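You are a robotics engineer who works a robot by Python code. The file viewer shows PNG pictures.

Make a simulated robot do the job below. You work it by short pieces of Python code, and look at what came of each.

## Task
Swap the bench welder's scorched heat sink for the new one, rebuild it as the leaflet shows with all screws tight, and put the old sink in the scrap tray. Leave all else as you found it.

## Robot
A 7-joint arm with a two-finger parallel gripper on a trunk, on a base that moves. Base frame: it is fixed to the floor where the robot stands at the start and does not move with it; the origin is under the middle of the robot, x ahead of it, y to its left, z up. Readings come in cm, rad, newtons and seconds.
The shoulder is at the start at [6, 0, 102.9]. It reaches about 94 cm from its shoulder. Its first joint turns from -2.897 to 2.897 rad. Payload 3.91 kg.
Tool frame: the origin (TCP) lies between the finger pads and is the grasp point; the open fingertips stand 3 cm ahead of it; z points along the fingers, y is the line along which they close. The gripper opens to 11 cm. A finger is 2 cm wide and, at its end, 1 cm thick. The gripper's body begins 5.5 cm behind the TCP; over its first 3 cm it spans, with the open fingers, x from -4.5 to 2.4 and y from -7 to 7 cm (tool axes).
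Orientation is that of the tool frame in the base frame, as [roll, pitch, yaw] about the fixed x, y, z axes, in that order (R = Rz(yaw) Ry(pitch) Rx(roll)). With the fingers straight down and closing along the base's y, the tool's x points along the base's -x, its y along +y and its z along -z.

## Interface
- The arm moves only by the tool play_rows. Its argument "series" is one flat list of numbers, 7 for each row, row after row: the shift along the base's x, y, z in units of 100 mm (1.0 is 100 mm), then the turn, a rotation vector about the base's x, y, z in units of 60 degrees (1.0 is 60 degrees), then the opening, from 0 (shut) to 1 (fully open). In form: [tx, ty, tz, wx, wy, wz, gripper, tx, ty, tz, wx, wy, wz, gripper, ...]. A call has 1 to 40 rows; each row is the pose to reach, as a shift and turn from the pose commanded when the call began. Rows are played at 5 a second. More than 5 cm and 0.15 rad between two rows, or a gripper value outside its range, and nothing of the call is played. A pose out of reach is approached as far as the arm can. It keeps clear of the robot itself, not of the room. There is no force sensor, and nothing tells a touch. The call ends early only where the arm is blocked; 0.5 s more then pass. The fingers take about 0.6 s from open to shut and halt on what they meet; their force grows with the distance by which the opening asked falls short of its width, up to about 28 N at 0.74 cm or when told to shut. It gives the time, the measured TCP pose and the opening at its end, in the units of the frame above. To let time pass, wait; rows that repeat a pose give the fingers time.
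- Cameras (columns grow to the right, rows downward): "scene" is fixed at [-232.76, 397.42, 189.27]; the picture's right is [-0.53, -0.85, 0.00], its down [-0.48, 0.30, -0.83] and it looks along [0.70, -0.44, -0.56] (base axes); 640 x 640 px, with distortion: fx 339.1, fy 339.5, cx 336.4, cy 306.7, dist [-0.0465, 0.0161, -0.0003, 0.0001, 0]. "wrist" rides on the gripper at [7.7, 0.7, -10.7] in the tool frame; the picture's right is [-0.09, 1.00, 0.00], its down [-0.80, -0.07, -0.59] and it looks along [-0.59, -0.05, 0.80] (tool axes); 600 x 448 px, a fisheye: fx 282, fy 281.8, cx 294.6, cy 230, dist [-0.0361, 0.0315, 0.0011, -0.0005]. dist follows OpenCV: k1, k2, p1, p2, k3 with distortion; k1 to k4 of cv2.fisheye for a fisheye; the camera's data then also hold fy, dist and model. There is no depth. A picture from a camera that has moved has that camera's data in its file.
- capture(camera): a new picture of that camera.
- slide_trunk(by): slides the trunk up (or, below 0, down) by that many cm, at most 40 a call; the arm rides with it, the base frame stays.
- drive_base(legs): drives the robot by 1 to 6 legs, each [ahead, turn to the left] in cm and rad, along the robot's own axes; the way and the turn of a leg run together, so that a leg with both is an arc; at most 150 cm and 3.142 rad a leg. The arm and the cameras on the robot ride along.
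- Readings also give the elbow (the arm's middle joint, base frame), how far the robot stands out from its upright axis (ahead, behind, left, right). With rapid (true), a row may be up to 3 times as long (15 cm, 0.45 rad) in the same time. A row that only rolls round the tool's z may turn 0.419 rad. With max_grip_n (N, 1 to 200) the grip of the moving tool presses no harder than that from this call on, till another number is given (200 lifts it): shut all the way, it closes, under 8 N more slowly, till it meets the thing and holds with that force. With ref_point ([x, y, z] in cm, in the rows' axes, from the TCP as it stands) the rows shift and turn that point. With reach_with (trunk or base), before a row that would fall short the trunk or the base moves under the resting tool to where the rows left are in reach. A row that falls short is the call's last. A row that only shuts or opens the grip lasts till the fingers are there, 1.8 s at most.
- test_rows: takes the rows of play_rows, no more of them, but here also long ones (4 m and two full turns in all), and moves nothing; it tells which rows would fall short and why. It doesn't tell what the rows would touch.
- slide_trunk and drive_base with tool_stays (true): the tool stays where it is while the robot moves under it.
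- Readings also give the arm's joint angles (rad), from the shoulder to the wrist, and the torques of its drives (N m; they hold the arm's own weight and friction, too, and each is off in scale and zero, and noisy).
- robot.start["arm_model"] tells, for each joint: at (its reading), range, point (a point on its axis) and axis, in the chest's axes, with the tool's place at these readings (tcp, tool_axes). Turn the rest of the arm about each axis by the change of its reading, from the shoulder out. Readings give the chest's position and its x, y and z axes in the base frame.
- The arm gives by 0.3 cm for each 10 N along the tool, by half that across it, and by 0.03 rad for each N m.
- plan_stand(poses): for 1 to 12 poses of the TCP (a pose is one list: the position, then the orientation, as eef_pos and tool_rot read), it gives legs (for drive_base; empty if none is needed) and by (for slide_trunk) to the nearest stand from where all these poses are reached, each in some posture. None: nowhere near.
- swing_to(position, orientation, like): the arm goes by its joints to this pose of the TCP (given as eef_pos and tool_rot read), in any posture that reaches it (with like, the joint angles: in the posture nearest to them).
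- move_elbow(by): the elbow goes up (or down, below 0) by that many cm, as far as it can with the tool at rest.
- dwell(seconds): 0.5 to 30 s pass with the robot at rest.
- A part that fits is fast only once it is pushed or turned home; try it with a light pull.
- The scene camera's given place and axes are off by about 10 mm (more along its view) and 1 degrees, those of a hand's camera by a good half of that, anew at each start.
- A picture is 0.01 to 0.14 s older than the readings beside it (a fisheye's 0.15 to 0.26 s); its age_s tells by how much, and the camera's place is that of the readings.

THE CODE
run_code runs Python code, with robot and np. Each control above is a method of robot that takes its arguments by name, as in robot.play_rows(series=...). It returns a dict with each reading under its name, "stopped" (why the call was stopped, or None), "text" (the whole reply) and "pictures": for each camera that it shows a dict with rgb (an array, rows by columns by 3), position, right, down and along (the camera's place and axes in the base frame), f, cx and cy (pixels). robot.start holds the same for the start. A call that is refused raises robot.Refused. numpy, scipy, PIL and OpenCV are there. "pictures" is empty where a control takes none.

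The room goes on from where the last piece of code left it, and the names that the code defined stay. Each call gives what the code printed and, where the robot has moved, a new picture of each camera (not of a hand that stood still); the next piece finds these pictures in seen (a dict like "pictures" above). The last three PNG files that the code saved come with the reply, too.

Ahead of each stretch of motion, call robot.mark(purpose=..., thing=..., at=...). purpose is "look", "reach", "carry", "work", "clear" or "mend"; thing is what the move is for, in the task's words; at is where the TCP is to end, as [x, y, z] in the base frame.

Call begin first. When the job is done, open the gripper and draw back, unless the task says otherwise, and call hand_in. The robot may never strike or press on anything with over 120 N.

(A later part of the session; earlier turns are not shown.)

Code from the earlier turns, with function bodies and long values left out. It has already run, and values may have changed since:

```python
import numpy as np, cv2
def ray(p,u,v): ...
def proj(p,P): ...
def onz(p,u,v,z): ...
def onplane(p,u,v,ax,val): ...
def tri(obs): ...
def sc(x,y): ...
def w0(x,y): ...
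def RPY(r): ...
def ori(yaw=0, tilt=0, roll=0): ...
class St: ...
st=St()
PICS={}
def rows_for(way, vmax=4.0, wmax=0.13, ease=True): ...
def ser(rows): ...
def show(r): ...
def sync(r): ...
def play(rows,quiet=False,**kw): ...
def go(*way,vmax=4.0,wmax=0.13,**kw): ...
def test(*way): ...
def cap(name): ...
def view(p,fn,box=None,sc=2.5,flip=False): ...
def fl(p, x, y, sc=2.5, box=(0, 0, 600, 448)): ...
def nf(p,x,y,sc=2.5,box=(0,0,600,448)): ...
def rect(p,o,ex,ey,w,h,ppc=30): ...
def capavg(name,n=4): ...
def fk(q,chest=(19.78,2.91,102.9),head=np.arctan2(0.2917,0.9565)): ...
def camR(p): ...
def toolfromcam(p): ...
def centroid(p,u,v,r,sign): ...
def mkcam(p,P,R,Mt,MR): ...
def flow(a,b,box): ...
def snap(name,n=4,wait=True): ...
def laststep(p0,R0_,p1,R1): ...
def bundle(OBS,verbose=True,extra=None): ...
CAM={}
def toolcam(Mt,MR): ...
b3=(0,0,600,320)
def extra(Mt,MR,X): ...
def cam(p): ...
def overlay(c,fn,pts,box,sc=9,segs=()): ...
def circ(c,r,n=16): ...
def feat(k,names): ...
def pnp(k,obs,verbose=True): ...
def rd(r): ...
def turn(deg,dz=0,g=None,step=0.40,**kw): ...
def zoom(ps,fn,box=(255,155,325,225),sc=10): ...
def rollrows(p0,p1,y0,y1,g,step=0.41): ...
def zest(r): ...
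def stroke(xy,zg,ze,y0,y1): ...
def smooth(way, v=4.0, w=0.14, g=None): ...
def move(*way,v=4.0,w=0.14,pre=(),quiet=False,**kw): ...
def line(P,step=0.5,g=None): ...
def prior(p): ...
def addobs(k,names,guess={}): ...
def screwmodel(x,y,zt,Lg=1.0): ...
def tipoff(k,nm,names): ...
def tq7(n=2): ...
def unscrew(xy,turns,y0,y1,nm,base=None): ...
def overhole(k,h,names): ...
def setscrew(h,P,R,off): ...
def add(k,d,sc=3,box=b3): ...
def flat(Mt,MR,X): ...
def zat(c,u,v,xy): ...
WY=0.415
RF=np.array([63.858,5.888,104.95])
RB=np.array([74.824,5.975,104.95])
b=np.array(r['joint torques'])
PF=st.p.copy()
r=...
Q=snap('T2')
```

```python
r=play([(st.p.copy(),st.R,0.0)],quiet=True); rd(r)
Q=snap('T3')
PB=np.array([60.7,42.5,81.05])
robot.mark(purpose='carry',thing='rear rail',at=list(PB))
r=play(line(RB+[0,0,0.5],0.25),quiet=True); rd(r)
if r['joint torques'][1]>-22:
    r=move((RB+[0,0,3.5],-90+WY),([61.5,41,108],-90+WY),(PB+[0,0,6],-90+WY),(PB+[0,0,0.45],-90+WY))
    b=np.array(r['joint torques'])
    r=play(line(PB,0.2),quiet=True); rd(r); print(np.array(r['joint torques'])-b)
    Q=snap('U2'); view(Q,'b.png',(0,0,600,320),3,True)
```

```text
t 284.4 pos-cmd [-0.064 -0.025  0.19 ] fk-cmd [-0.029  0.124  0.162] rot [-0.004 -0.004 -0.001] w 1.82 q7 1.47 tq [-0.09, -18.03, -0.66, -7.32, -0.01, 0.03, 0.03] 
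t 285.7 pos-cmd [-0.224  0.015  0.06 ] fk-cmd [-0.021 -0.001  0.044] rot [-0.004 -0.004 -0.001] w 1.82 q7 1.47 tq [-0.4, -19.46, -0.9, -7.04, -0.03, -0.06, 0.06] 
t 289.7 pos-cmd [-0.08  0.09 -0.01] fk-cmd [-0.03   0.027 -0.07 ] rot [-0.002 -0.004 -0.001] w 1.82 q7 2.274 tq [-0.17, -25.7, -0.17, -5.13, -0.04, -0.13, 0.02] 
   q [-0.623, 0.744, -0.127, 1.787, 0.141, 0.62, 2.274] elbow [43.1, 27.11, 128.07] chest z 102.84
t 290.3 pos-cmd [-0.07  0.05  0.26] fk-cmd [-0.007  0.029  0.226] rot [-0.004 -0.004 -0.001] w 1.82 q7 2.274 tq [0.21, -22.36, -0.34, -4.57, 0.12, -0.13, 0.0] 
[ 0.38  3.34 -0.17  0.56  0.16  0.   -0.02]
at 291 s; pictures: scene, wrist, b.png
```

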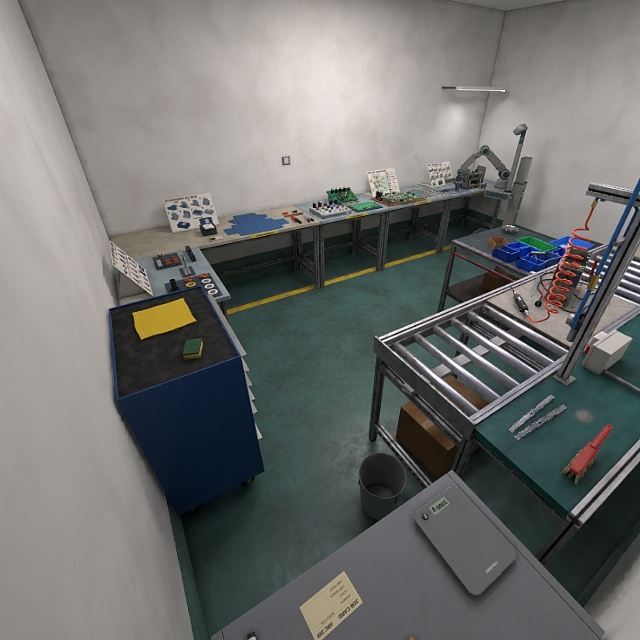

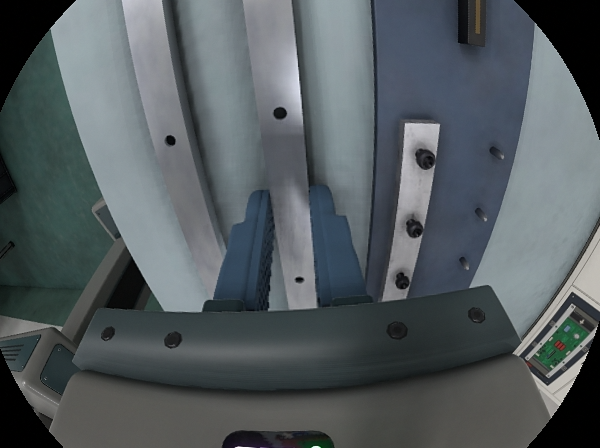

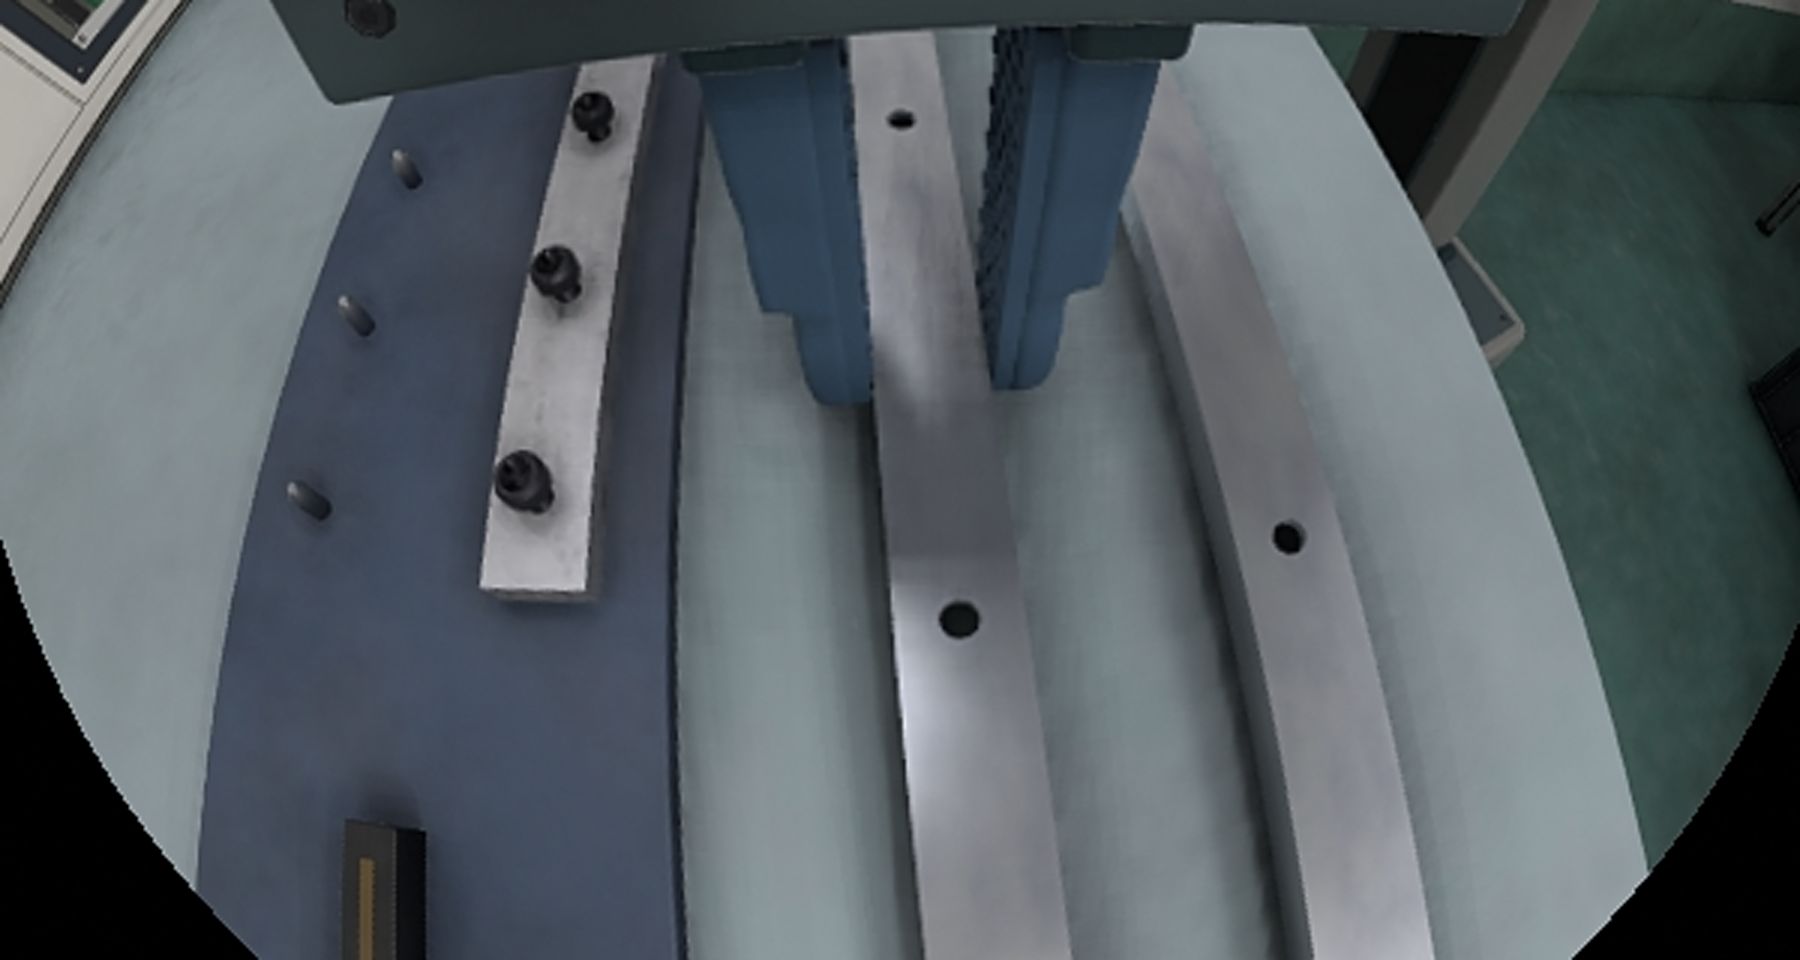

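```python
P,R=pnp('T2',{n:fl(PICS['T2'],*xy,3,b3)[1:] for n,xy in dict(hB1=(957,619),hB2=(899,119),cap=(1137,742),bFL=(1437,815),bFR=(1214,119)).items()})
bt=(200,100,400,250)
for a,b_ in (((160,690),(1083,368)),((155,955),(1100,483)),((480,678),(1208,353)),((487,945),(1240,457))):
    print(tri([fl(CAM['T'],*a,8,bt),fl(CAM['T2'],*b_,3,b3)]))
print('card',tri([fl(CAM['R'],1463,546,3,b3),fl(CAM['R2'],1446,360,3,b3)]),tri([fl(CAM['R'],1260,622,3,b3),fl(CAM['R2'],1302,486,3,b3),fl(CAM['G'],442,117,3,b3)]))
robot.mark(purpose='reach',thing='top board',at=[69.34,5.9,99])
r=move(([61,41,109],-90+WY),([69,10,109.5],-90+WY,0.5),([69.34,5.9,104],-90+WY,0.5),pre=[(st.p.copy(),st.R,0.3)]+line(st.p+[0,0,1.5],0.75,0.3))
Q=snap('V'); rd(st.last); view(Q,'b.png',(0,0,600,320),3,True)
```

```text
T2 tcp [ 74.772   6.11  105.076] -cmd [-0.052  0.135  0.126] [-0.001 -0.007  0.   ] res {'hB1': [-0.2, -0.0], 'hB2': [-0.1, 0.5], 'cap': [0.1, -0.2], 'bFL': [-0.0, -0.0], 'bFR': [0.3, -0.6]}
(array([70.96,  4.27, 97.59]), [0.05, 0.05])
(array([71.02,  7.05, 97.27]), [0.05, 0.05])
(array([67.64,  4.13, 97.29]), [0.0, 0.0])
(array([67.64,  7.04, 97.43]), [0.02, 0.02])
card (array([ 69.42,   2.45, 100.19]), [0.01, 0.01]) (array([69.41, -2.83, 99.81]), [0.0, 0.0, 0.0])
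t 295.7 pos-cmd [-0.06  0.05  0.06] fk-cmd [0.048 0.001 0.017] rot [ 0.001 -0.001  0.004] w 5.47 q7 1.475 tq [-0.75, -15.49, -0.28, -6.66, -0.09, -0.13, 0.08] 
   q [-0.122, 0.237, -0.454, 1.89, 0.124, 1.04, 1.475] elbow [37.36, 8.15, 138.84] chest z 102.84
t 296.2 pos-cmd [-0.06  0.03  0.07] fk-cmd [0.048 0.001 0.017] rot [ 0.001 -0.001  0.004] w 5.47 q7 1.475 tq [-0.44, -15.51, -0.44, -6.7, 0.0, -0.06, 0.09]
at 296 s; pictures: scene, wrist, b.png
```

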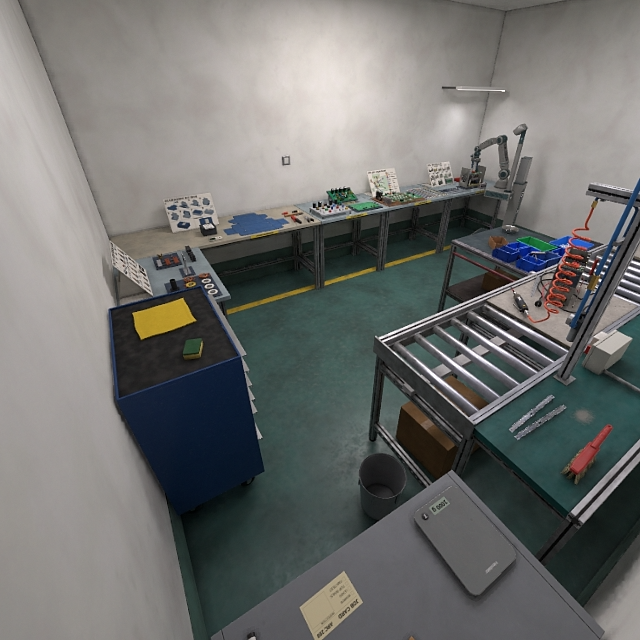

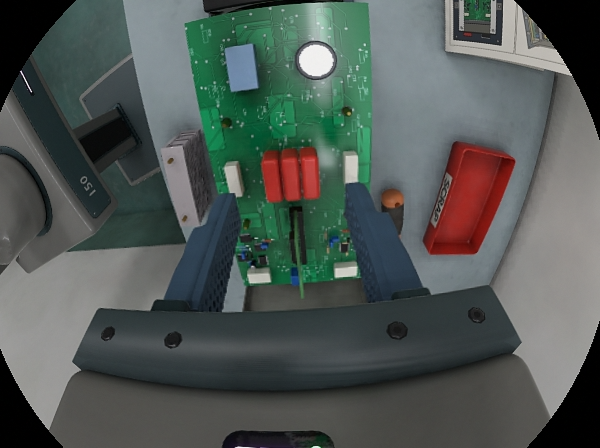

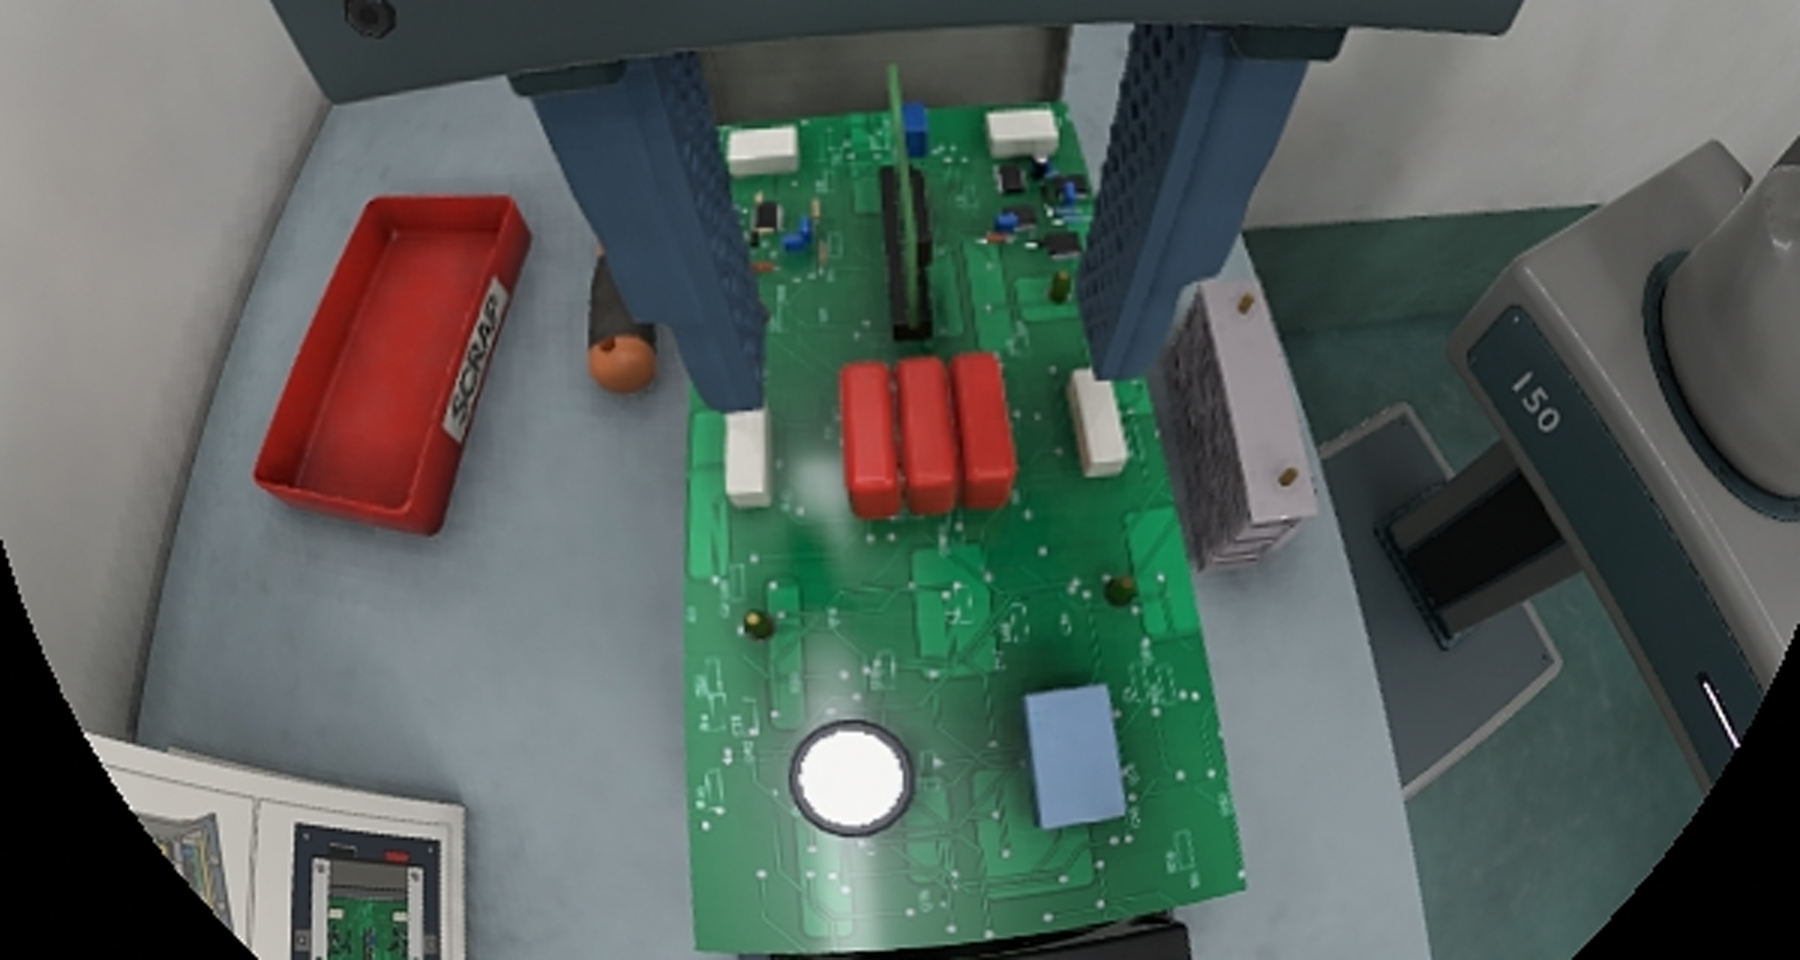

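```python
P,R=pnp('V',{n:fl(PICS['V'],*xy,3,b3)[1:] for n,xy in dict(cap=(852,778),bFL=(1247,889),bBL=(696,950),bFR=(1066,101)).items()})
for nm,xy in dict(FL=(1118,594),BL=(760,628),FR=(1058,296)).items(): print(nm,onz(*fl(CAM['V'],*xy,3,b3),95.48))
BD=np.array([69.32,5.6,98.85])
r=move((BD,-90+WY,0.45),v=2.0)
r=play([(st.p.copy(),st.R,0.0)],quiet=True); rd(r)
Q=snap('V1'); rd(st.last); b=np.array(st.last['joint torques'])
robot.mark(purpose='carry',thing='top board',at=[68,-30,81.5])
r=play(line(BD+[0,0,0.4],0.2),quiet=True); rd(r); print(np.array(r['joint torques'])-b)
Q=snap('V2'); view(Q,'b.png',(0,0,600,320),3,True)
```

```text
V tcp [ 69.374   5.98  103.883] -cmd [ 0.034  0.08  -0.117] [ 0.003 -0.     0.002] res {'cap': [0.7, -0.2], 'bFL': [-0.2, 0.1], 'bBL': [-0.2, 0.2], 'bFR': [-0.0, -0.2]}
FL [65.456  9.463 95.48 ]
BL [73.208  9.519 95.48 ]
FR [65.515  1.545 95.48 ]
t 297.7 pos-cmd [-0.2   0.06  0.86] fk-cmd [0.034 0.032 0.666] rot [-0.001 -0.001  0.005] w 5.18 q7 1.435 tq [0.82, -7.21, -0.36, -2.52, -0.07, -0.62, -0.01] 
   q [-0.101, 0.297, -0.443, 1.955, 0.161, 0.925, 1.435] elbow [39.32, 8.61, 138.33] chest z 102.91
t 298.7 pos-cmd [-0.12 -0.11  0.64] fk-cmd [ 0.016 -0.07   0.566] rot [-0.001 -0.001  0.005] w 3.53 q7 1.433 tq [0.17, -10.27, -0.81, -3.35, -0.16, -0.72, 0.05] 
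t 299.2 pos-cmd [-0.12 -0.11  0.64] fk-cmd [ 0.016 -0.07   0.566] rot [-0.001 -0.001  0.005] w 3.53 q7 1.433 tq [0.57, -9.85, -0.76, -3.53, -0.08, -0.63, 0.0] 
t 299.9 pos-cmd [-0.12 -0.11  0.24] fk-cmd [-0.025 -0.016  0.177] rot [-0.001 -0.001  0.005] w 3.53 q7 1.433 tq [-0.71, -14.06, -0.47, -4.94, -0.14, -0.22, 0.08] 
[-1.28 -4.21  0.29 -1.41 -0.06  0.41  0.08]
at 300 s; pictures: scene, wrist, b.png
```

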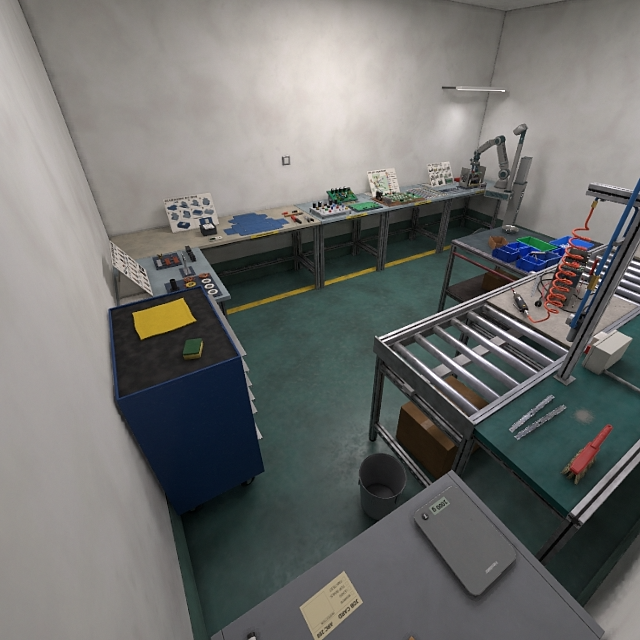

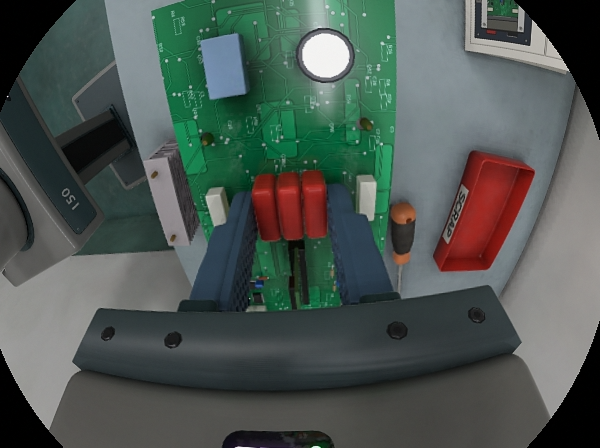

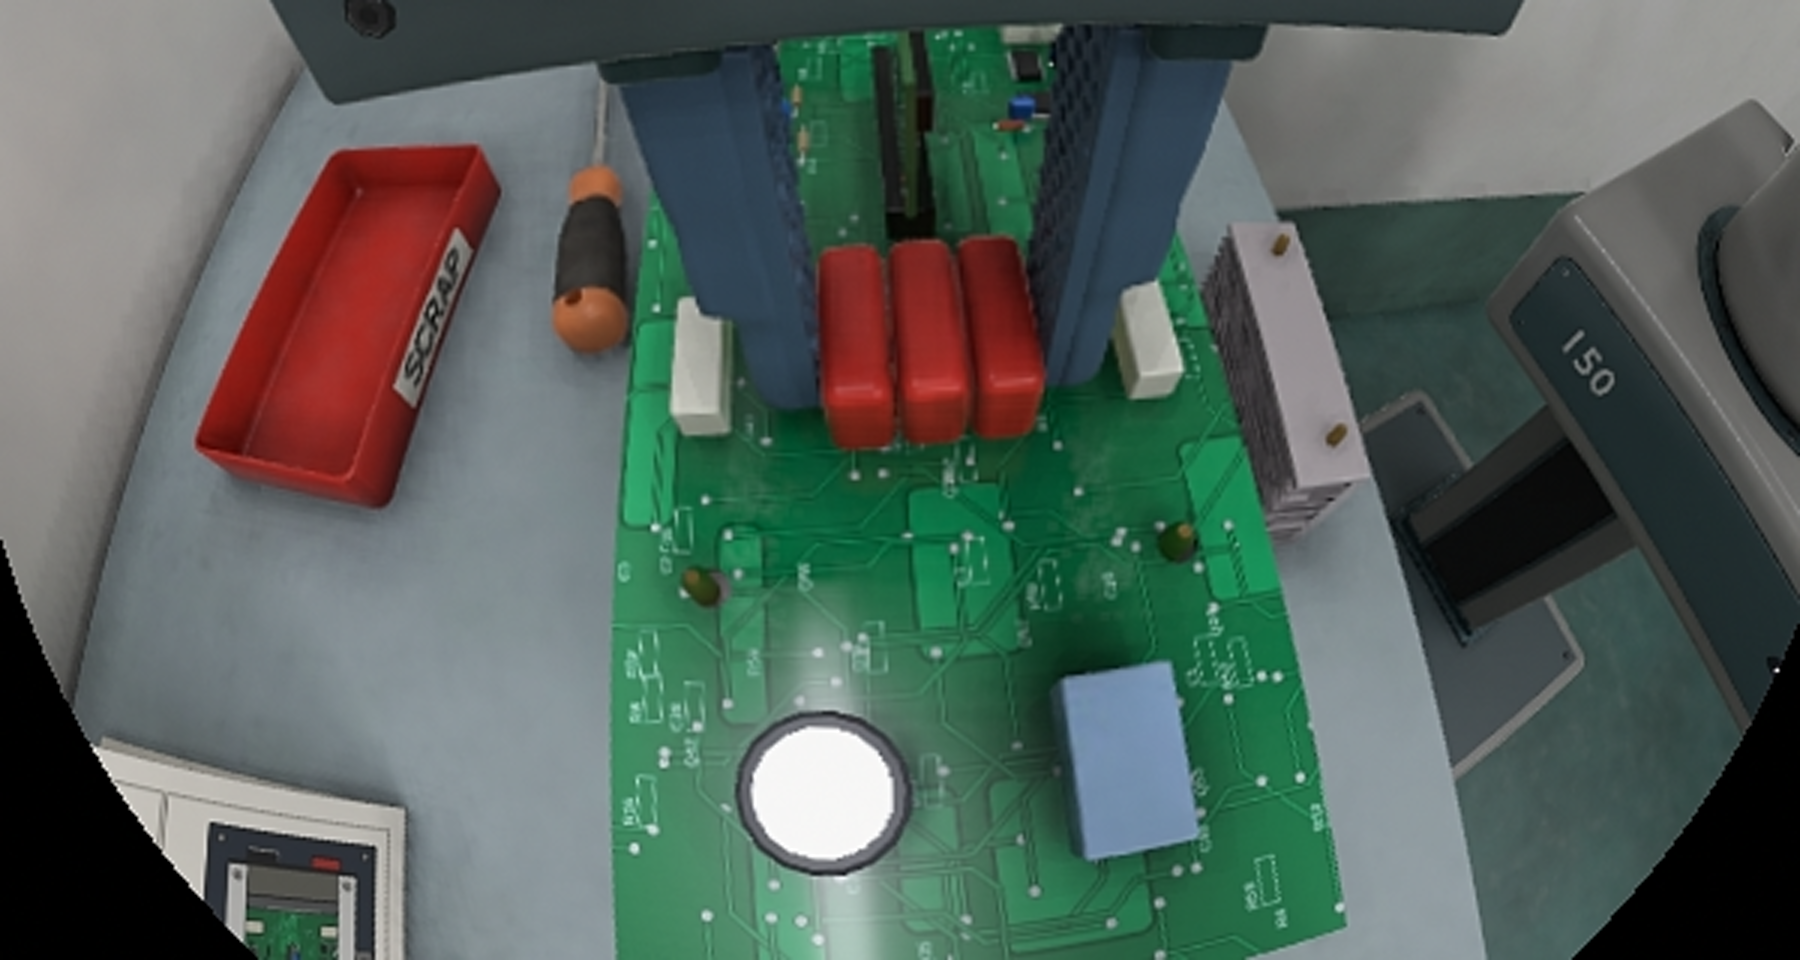

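```python
BD=np.array([69.32,5.6,99.4])
r=play(line(BD+[0,0,0.45],0.2),quiet=True); rd(r)
if r['joint torques'][1]>-20.5:
    r=play(line(BD+[0,0,1.3],0.25),quiet=True); rd(r)
Q=snap('V3'); view(Q,'b.png',(0,0,600,320),3,True)
zoom([PICS['V2'],PICS['V3']],'a.png',(180,100,400,170),4)
```

```text
t 301.7 pos-cmd [-0.04  0.01  0.08] fk-cmd [-0.061 -0.043 -0.08 ] rot [-0.001 -0.001  0.005] w 3.53 q7 1.436 tq [-0.38, -17.36, -0.78, -7.44, -0.02, 0.01, 0.05] 
t 302.8 pos-cmd [0.03 0.03 0.12] fk-cmd [-0.021 -0.004 -0.01 ] rot [-0.001  0.002  0.005] w 3.53 q7 1.445 tq [-0.29, -16.8, -0.71, -7.16, -0.03, -0.02, 0.06]
at 303 s; pictures: scene, wrist, b.png, a.png
```

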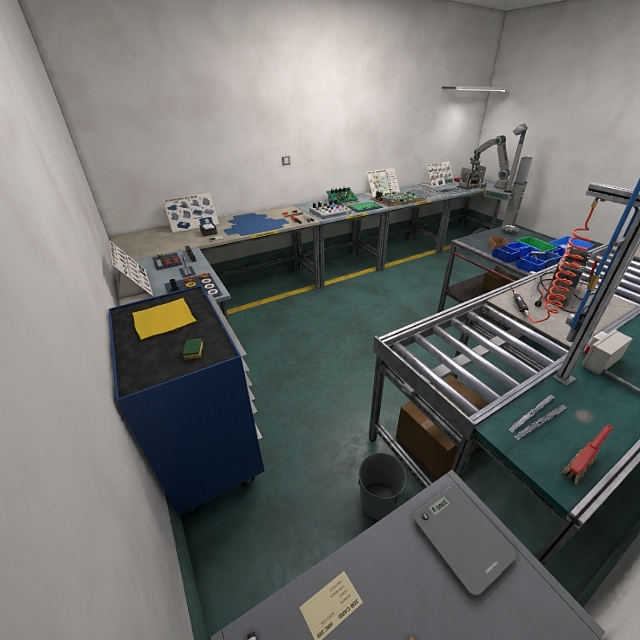

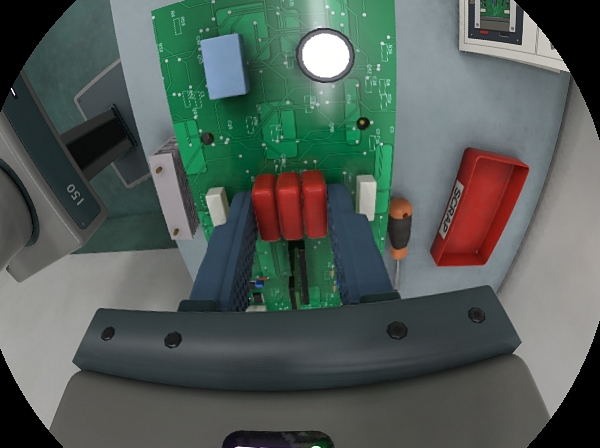

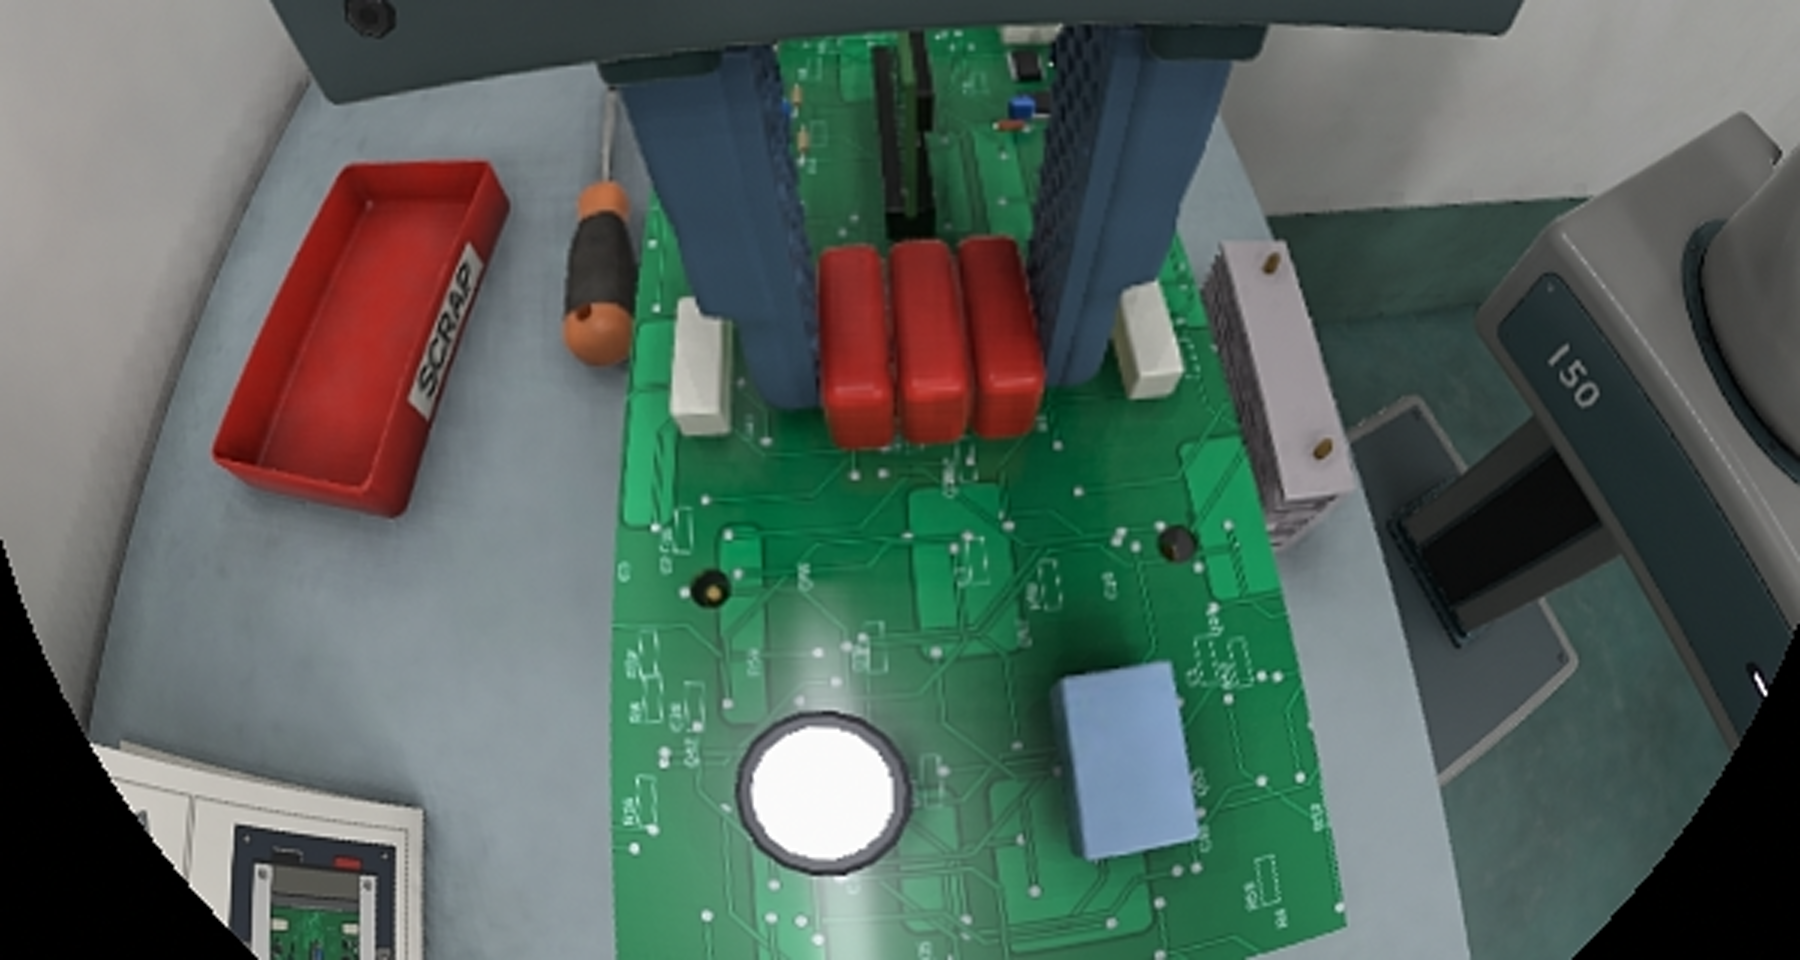

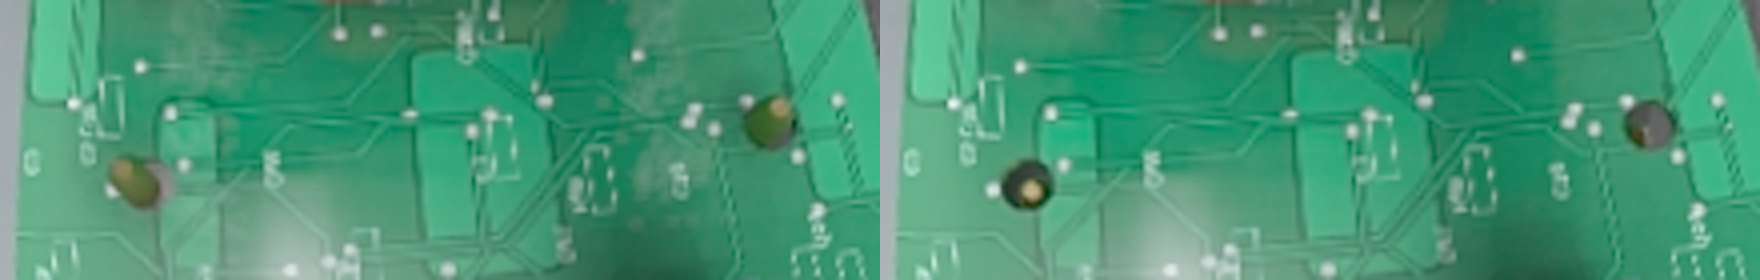

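```python
def touchdown(zmin,step=0.25,thr=1.8,ph=None):
    # lower in short steps until the drive torques show the load is carried
    b=np.array(st.last['joint torques'])
    while st.p[2]>zmin+1e-3:
        r=play(line([st.p[0],st.p[1],max(zmin,st.p[2]-step)],0.25),quiet=True)
        d=np.array(r['joint torques'])-b; dz=zest(r)[2]-st.p[2]
        print('z',st.p[2].round(2),'dz',dz.round(2),'dtq',d[[1,3]])
        if d[1]+d[3]>thr and dz>0.08: return True
    return False
PD=np.array([68,-30.5,82.0])
r=move((BD+[0,0,11],-90+WY),([68,-30.5,110],-90+WY),(PD+[0,0,5],-90+WY),(PD+[0,0,0.6],-90+WY),v=3.5)
touchdown(81.7,0.35)
Q=snap('W'); view(Q,'b.png',(0,0,600,320),3,True)
```

```text
t 308.2 pos-cmd [-0.09 -0.07 -0.08] fk-cmd [-0.024 -0.041 -0.036] rot [-0.001 -0.001  0.005] w 3.53 q7 0.504 tq [-0.34, -26.84, -2.57, -5.78, -0.04, 0.03, 0.04] 
   q [0.672, 0.836, -0.456, 1.648, 0.487, 0.773, 0.504] elbow [53.52, -8.13, 125.79] chest z 102.99
z 82.25 dz -0.02 dtq [0.3  0.03]
z 81.9 dz 0.11 dtq [-0.54  0.53]
z 81.7 dz 0.26 dtq [3.04 0.61]
at 311 s; pictures: scene, wrist, b.png
```

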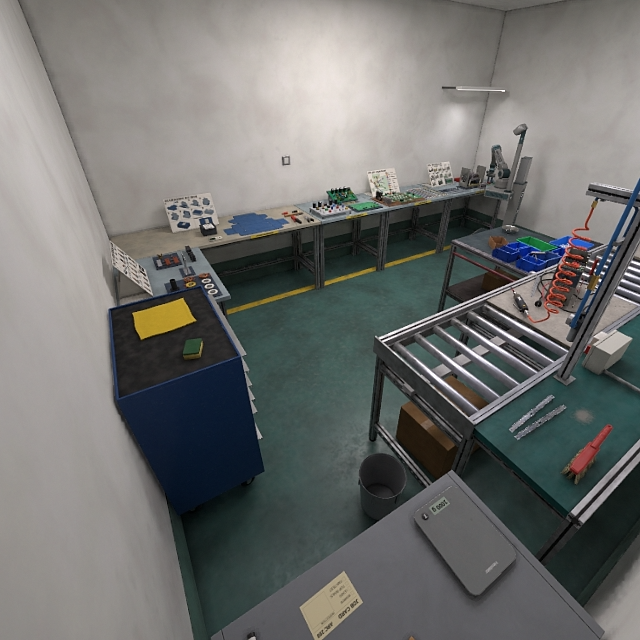

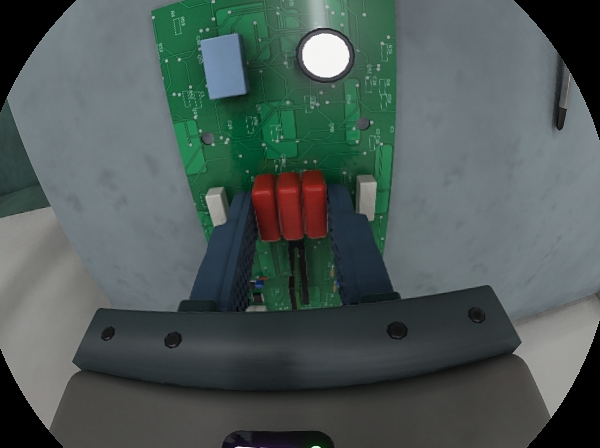

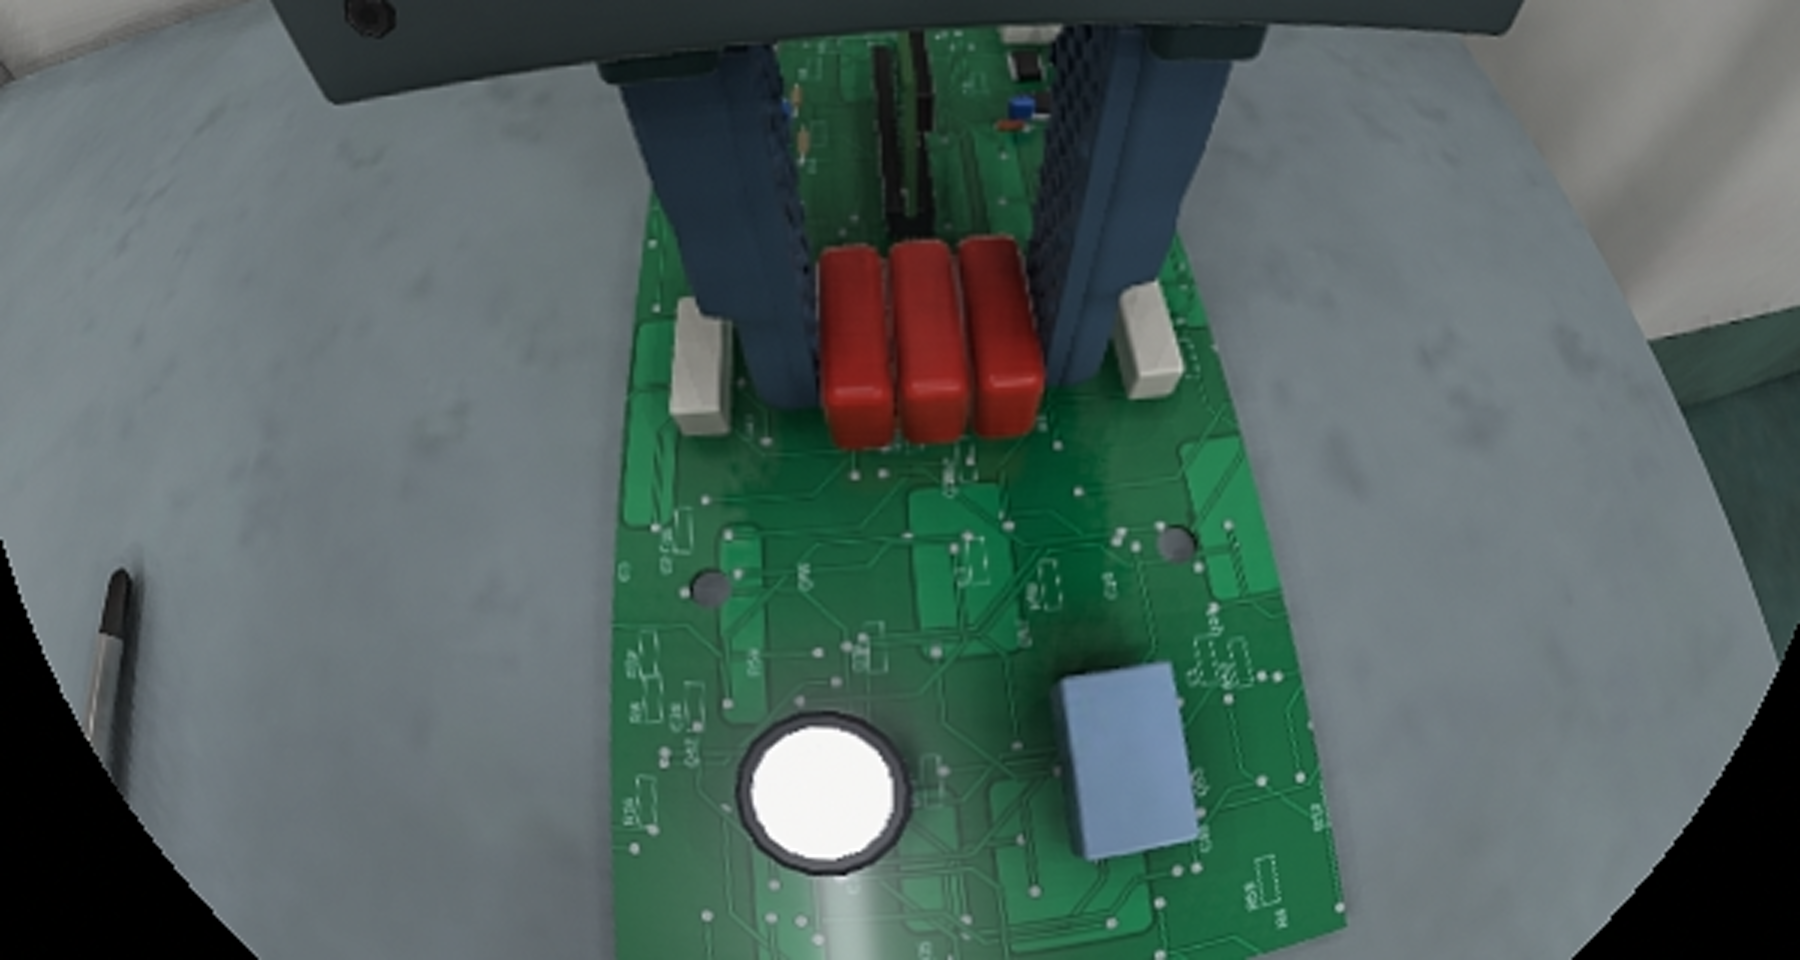

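```python
PD=np.array([68,-30.5,81.95])
robot.mark(purpose='reach',thing='scorched heat sink',at=[65.5,5.5,96])
r=move(([68,-29,110],-90+WY),([66,0,110],-90+WY,0.42),([65.6,5.5,105],-90+WY,0.42),pre=[(PD,st.R,0.4)]+[(PD+[0,0,z],st.R,0.4) for z in (0.0,1.0,2.5)])
Q=snap('X'); rd(st.last); view(Q,'b.png',(0,0,600,320),3,True); view(Q,'a.png',(220,30,440,260),6,True)
```

```text
t 315.2 pos-cmd [-0.1   0.09 -0.06] fk-cmd [ 0.041  0.028 -0.059] rot [-0.003  0.004  0.001] w 4.49 q7 1.529 tq [0.18, -13.37, 0.04, -7.05, 0.08, -0.05, 0.04] 
   q [-0.101, 0.127, -0.405, 1.991, 0.054, 1.037, 1.529] elbow [33.75, 6.58, 140.23] chest z 102.99
t 315.7 pos-cmd [-0.01 -0.04  0.06] fk-cmd [ 0.08  -0.095 -0.023] rot [-0.001  0.004  0.001] w 4.49 q7 1.525 tq [0.11, -13.15, -0.09, -6.98, 0.01, -0.06, 0.03]
at 316 s; pictures: scene, wrist, b.png, a.png
```

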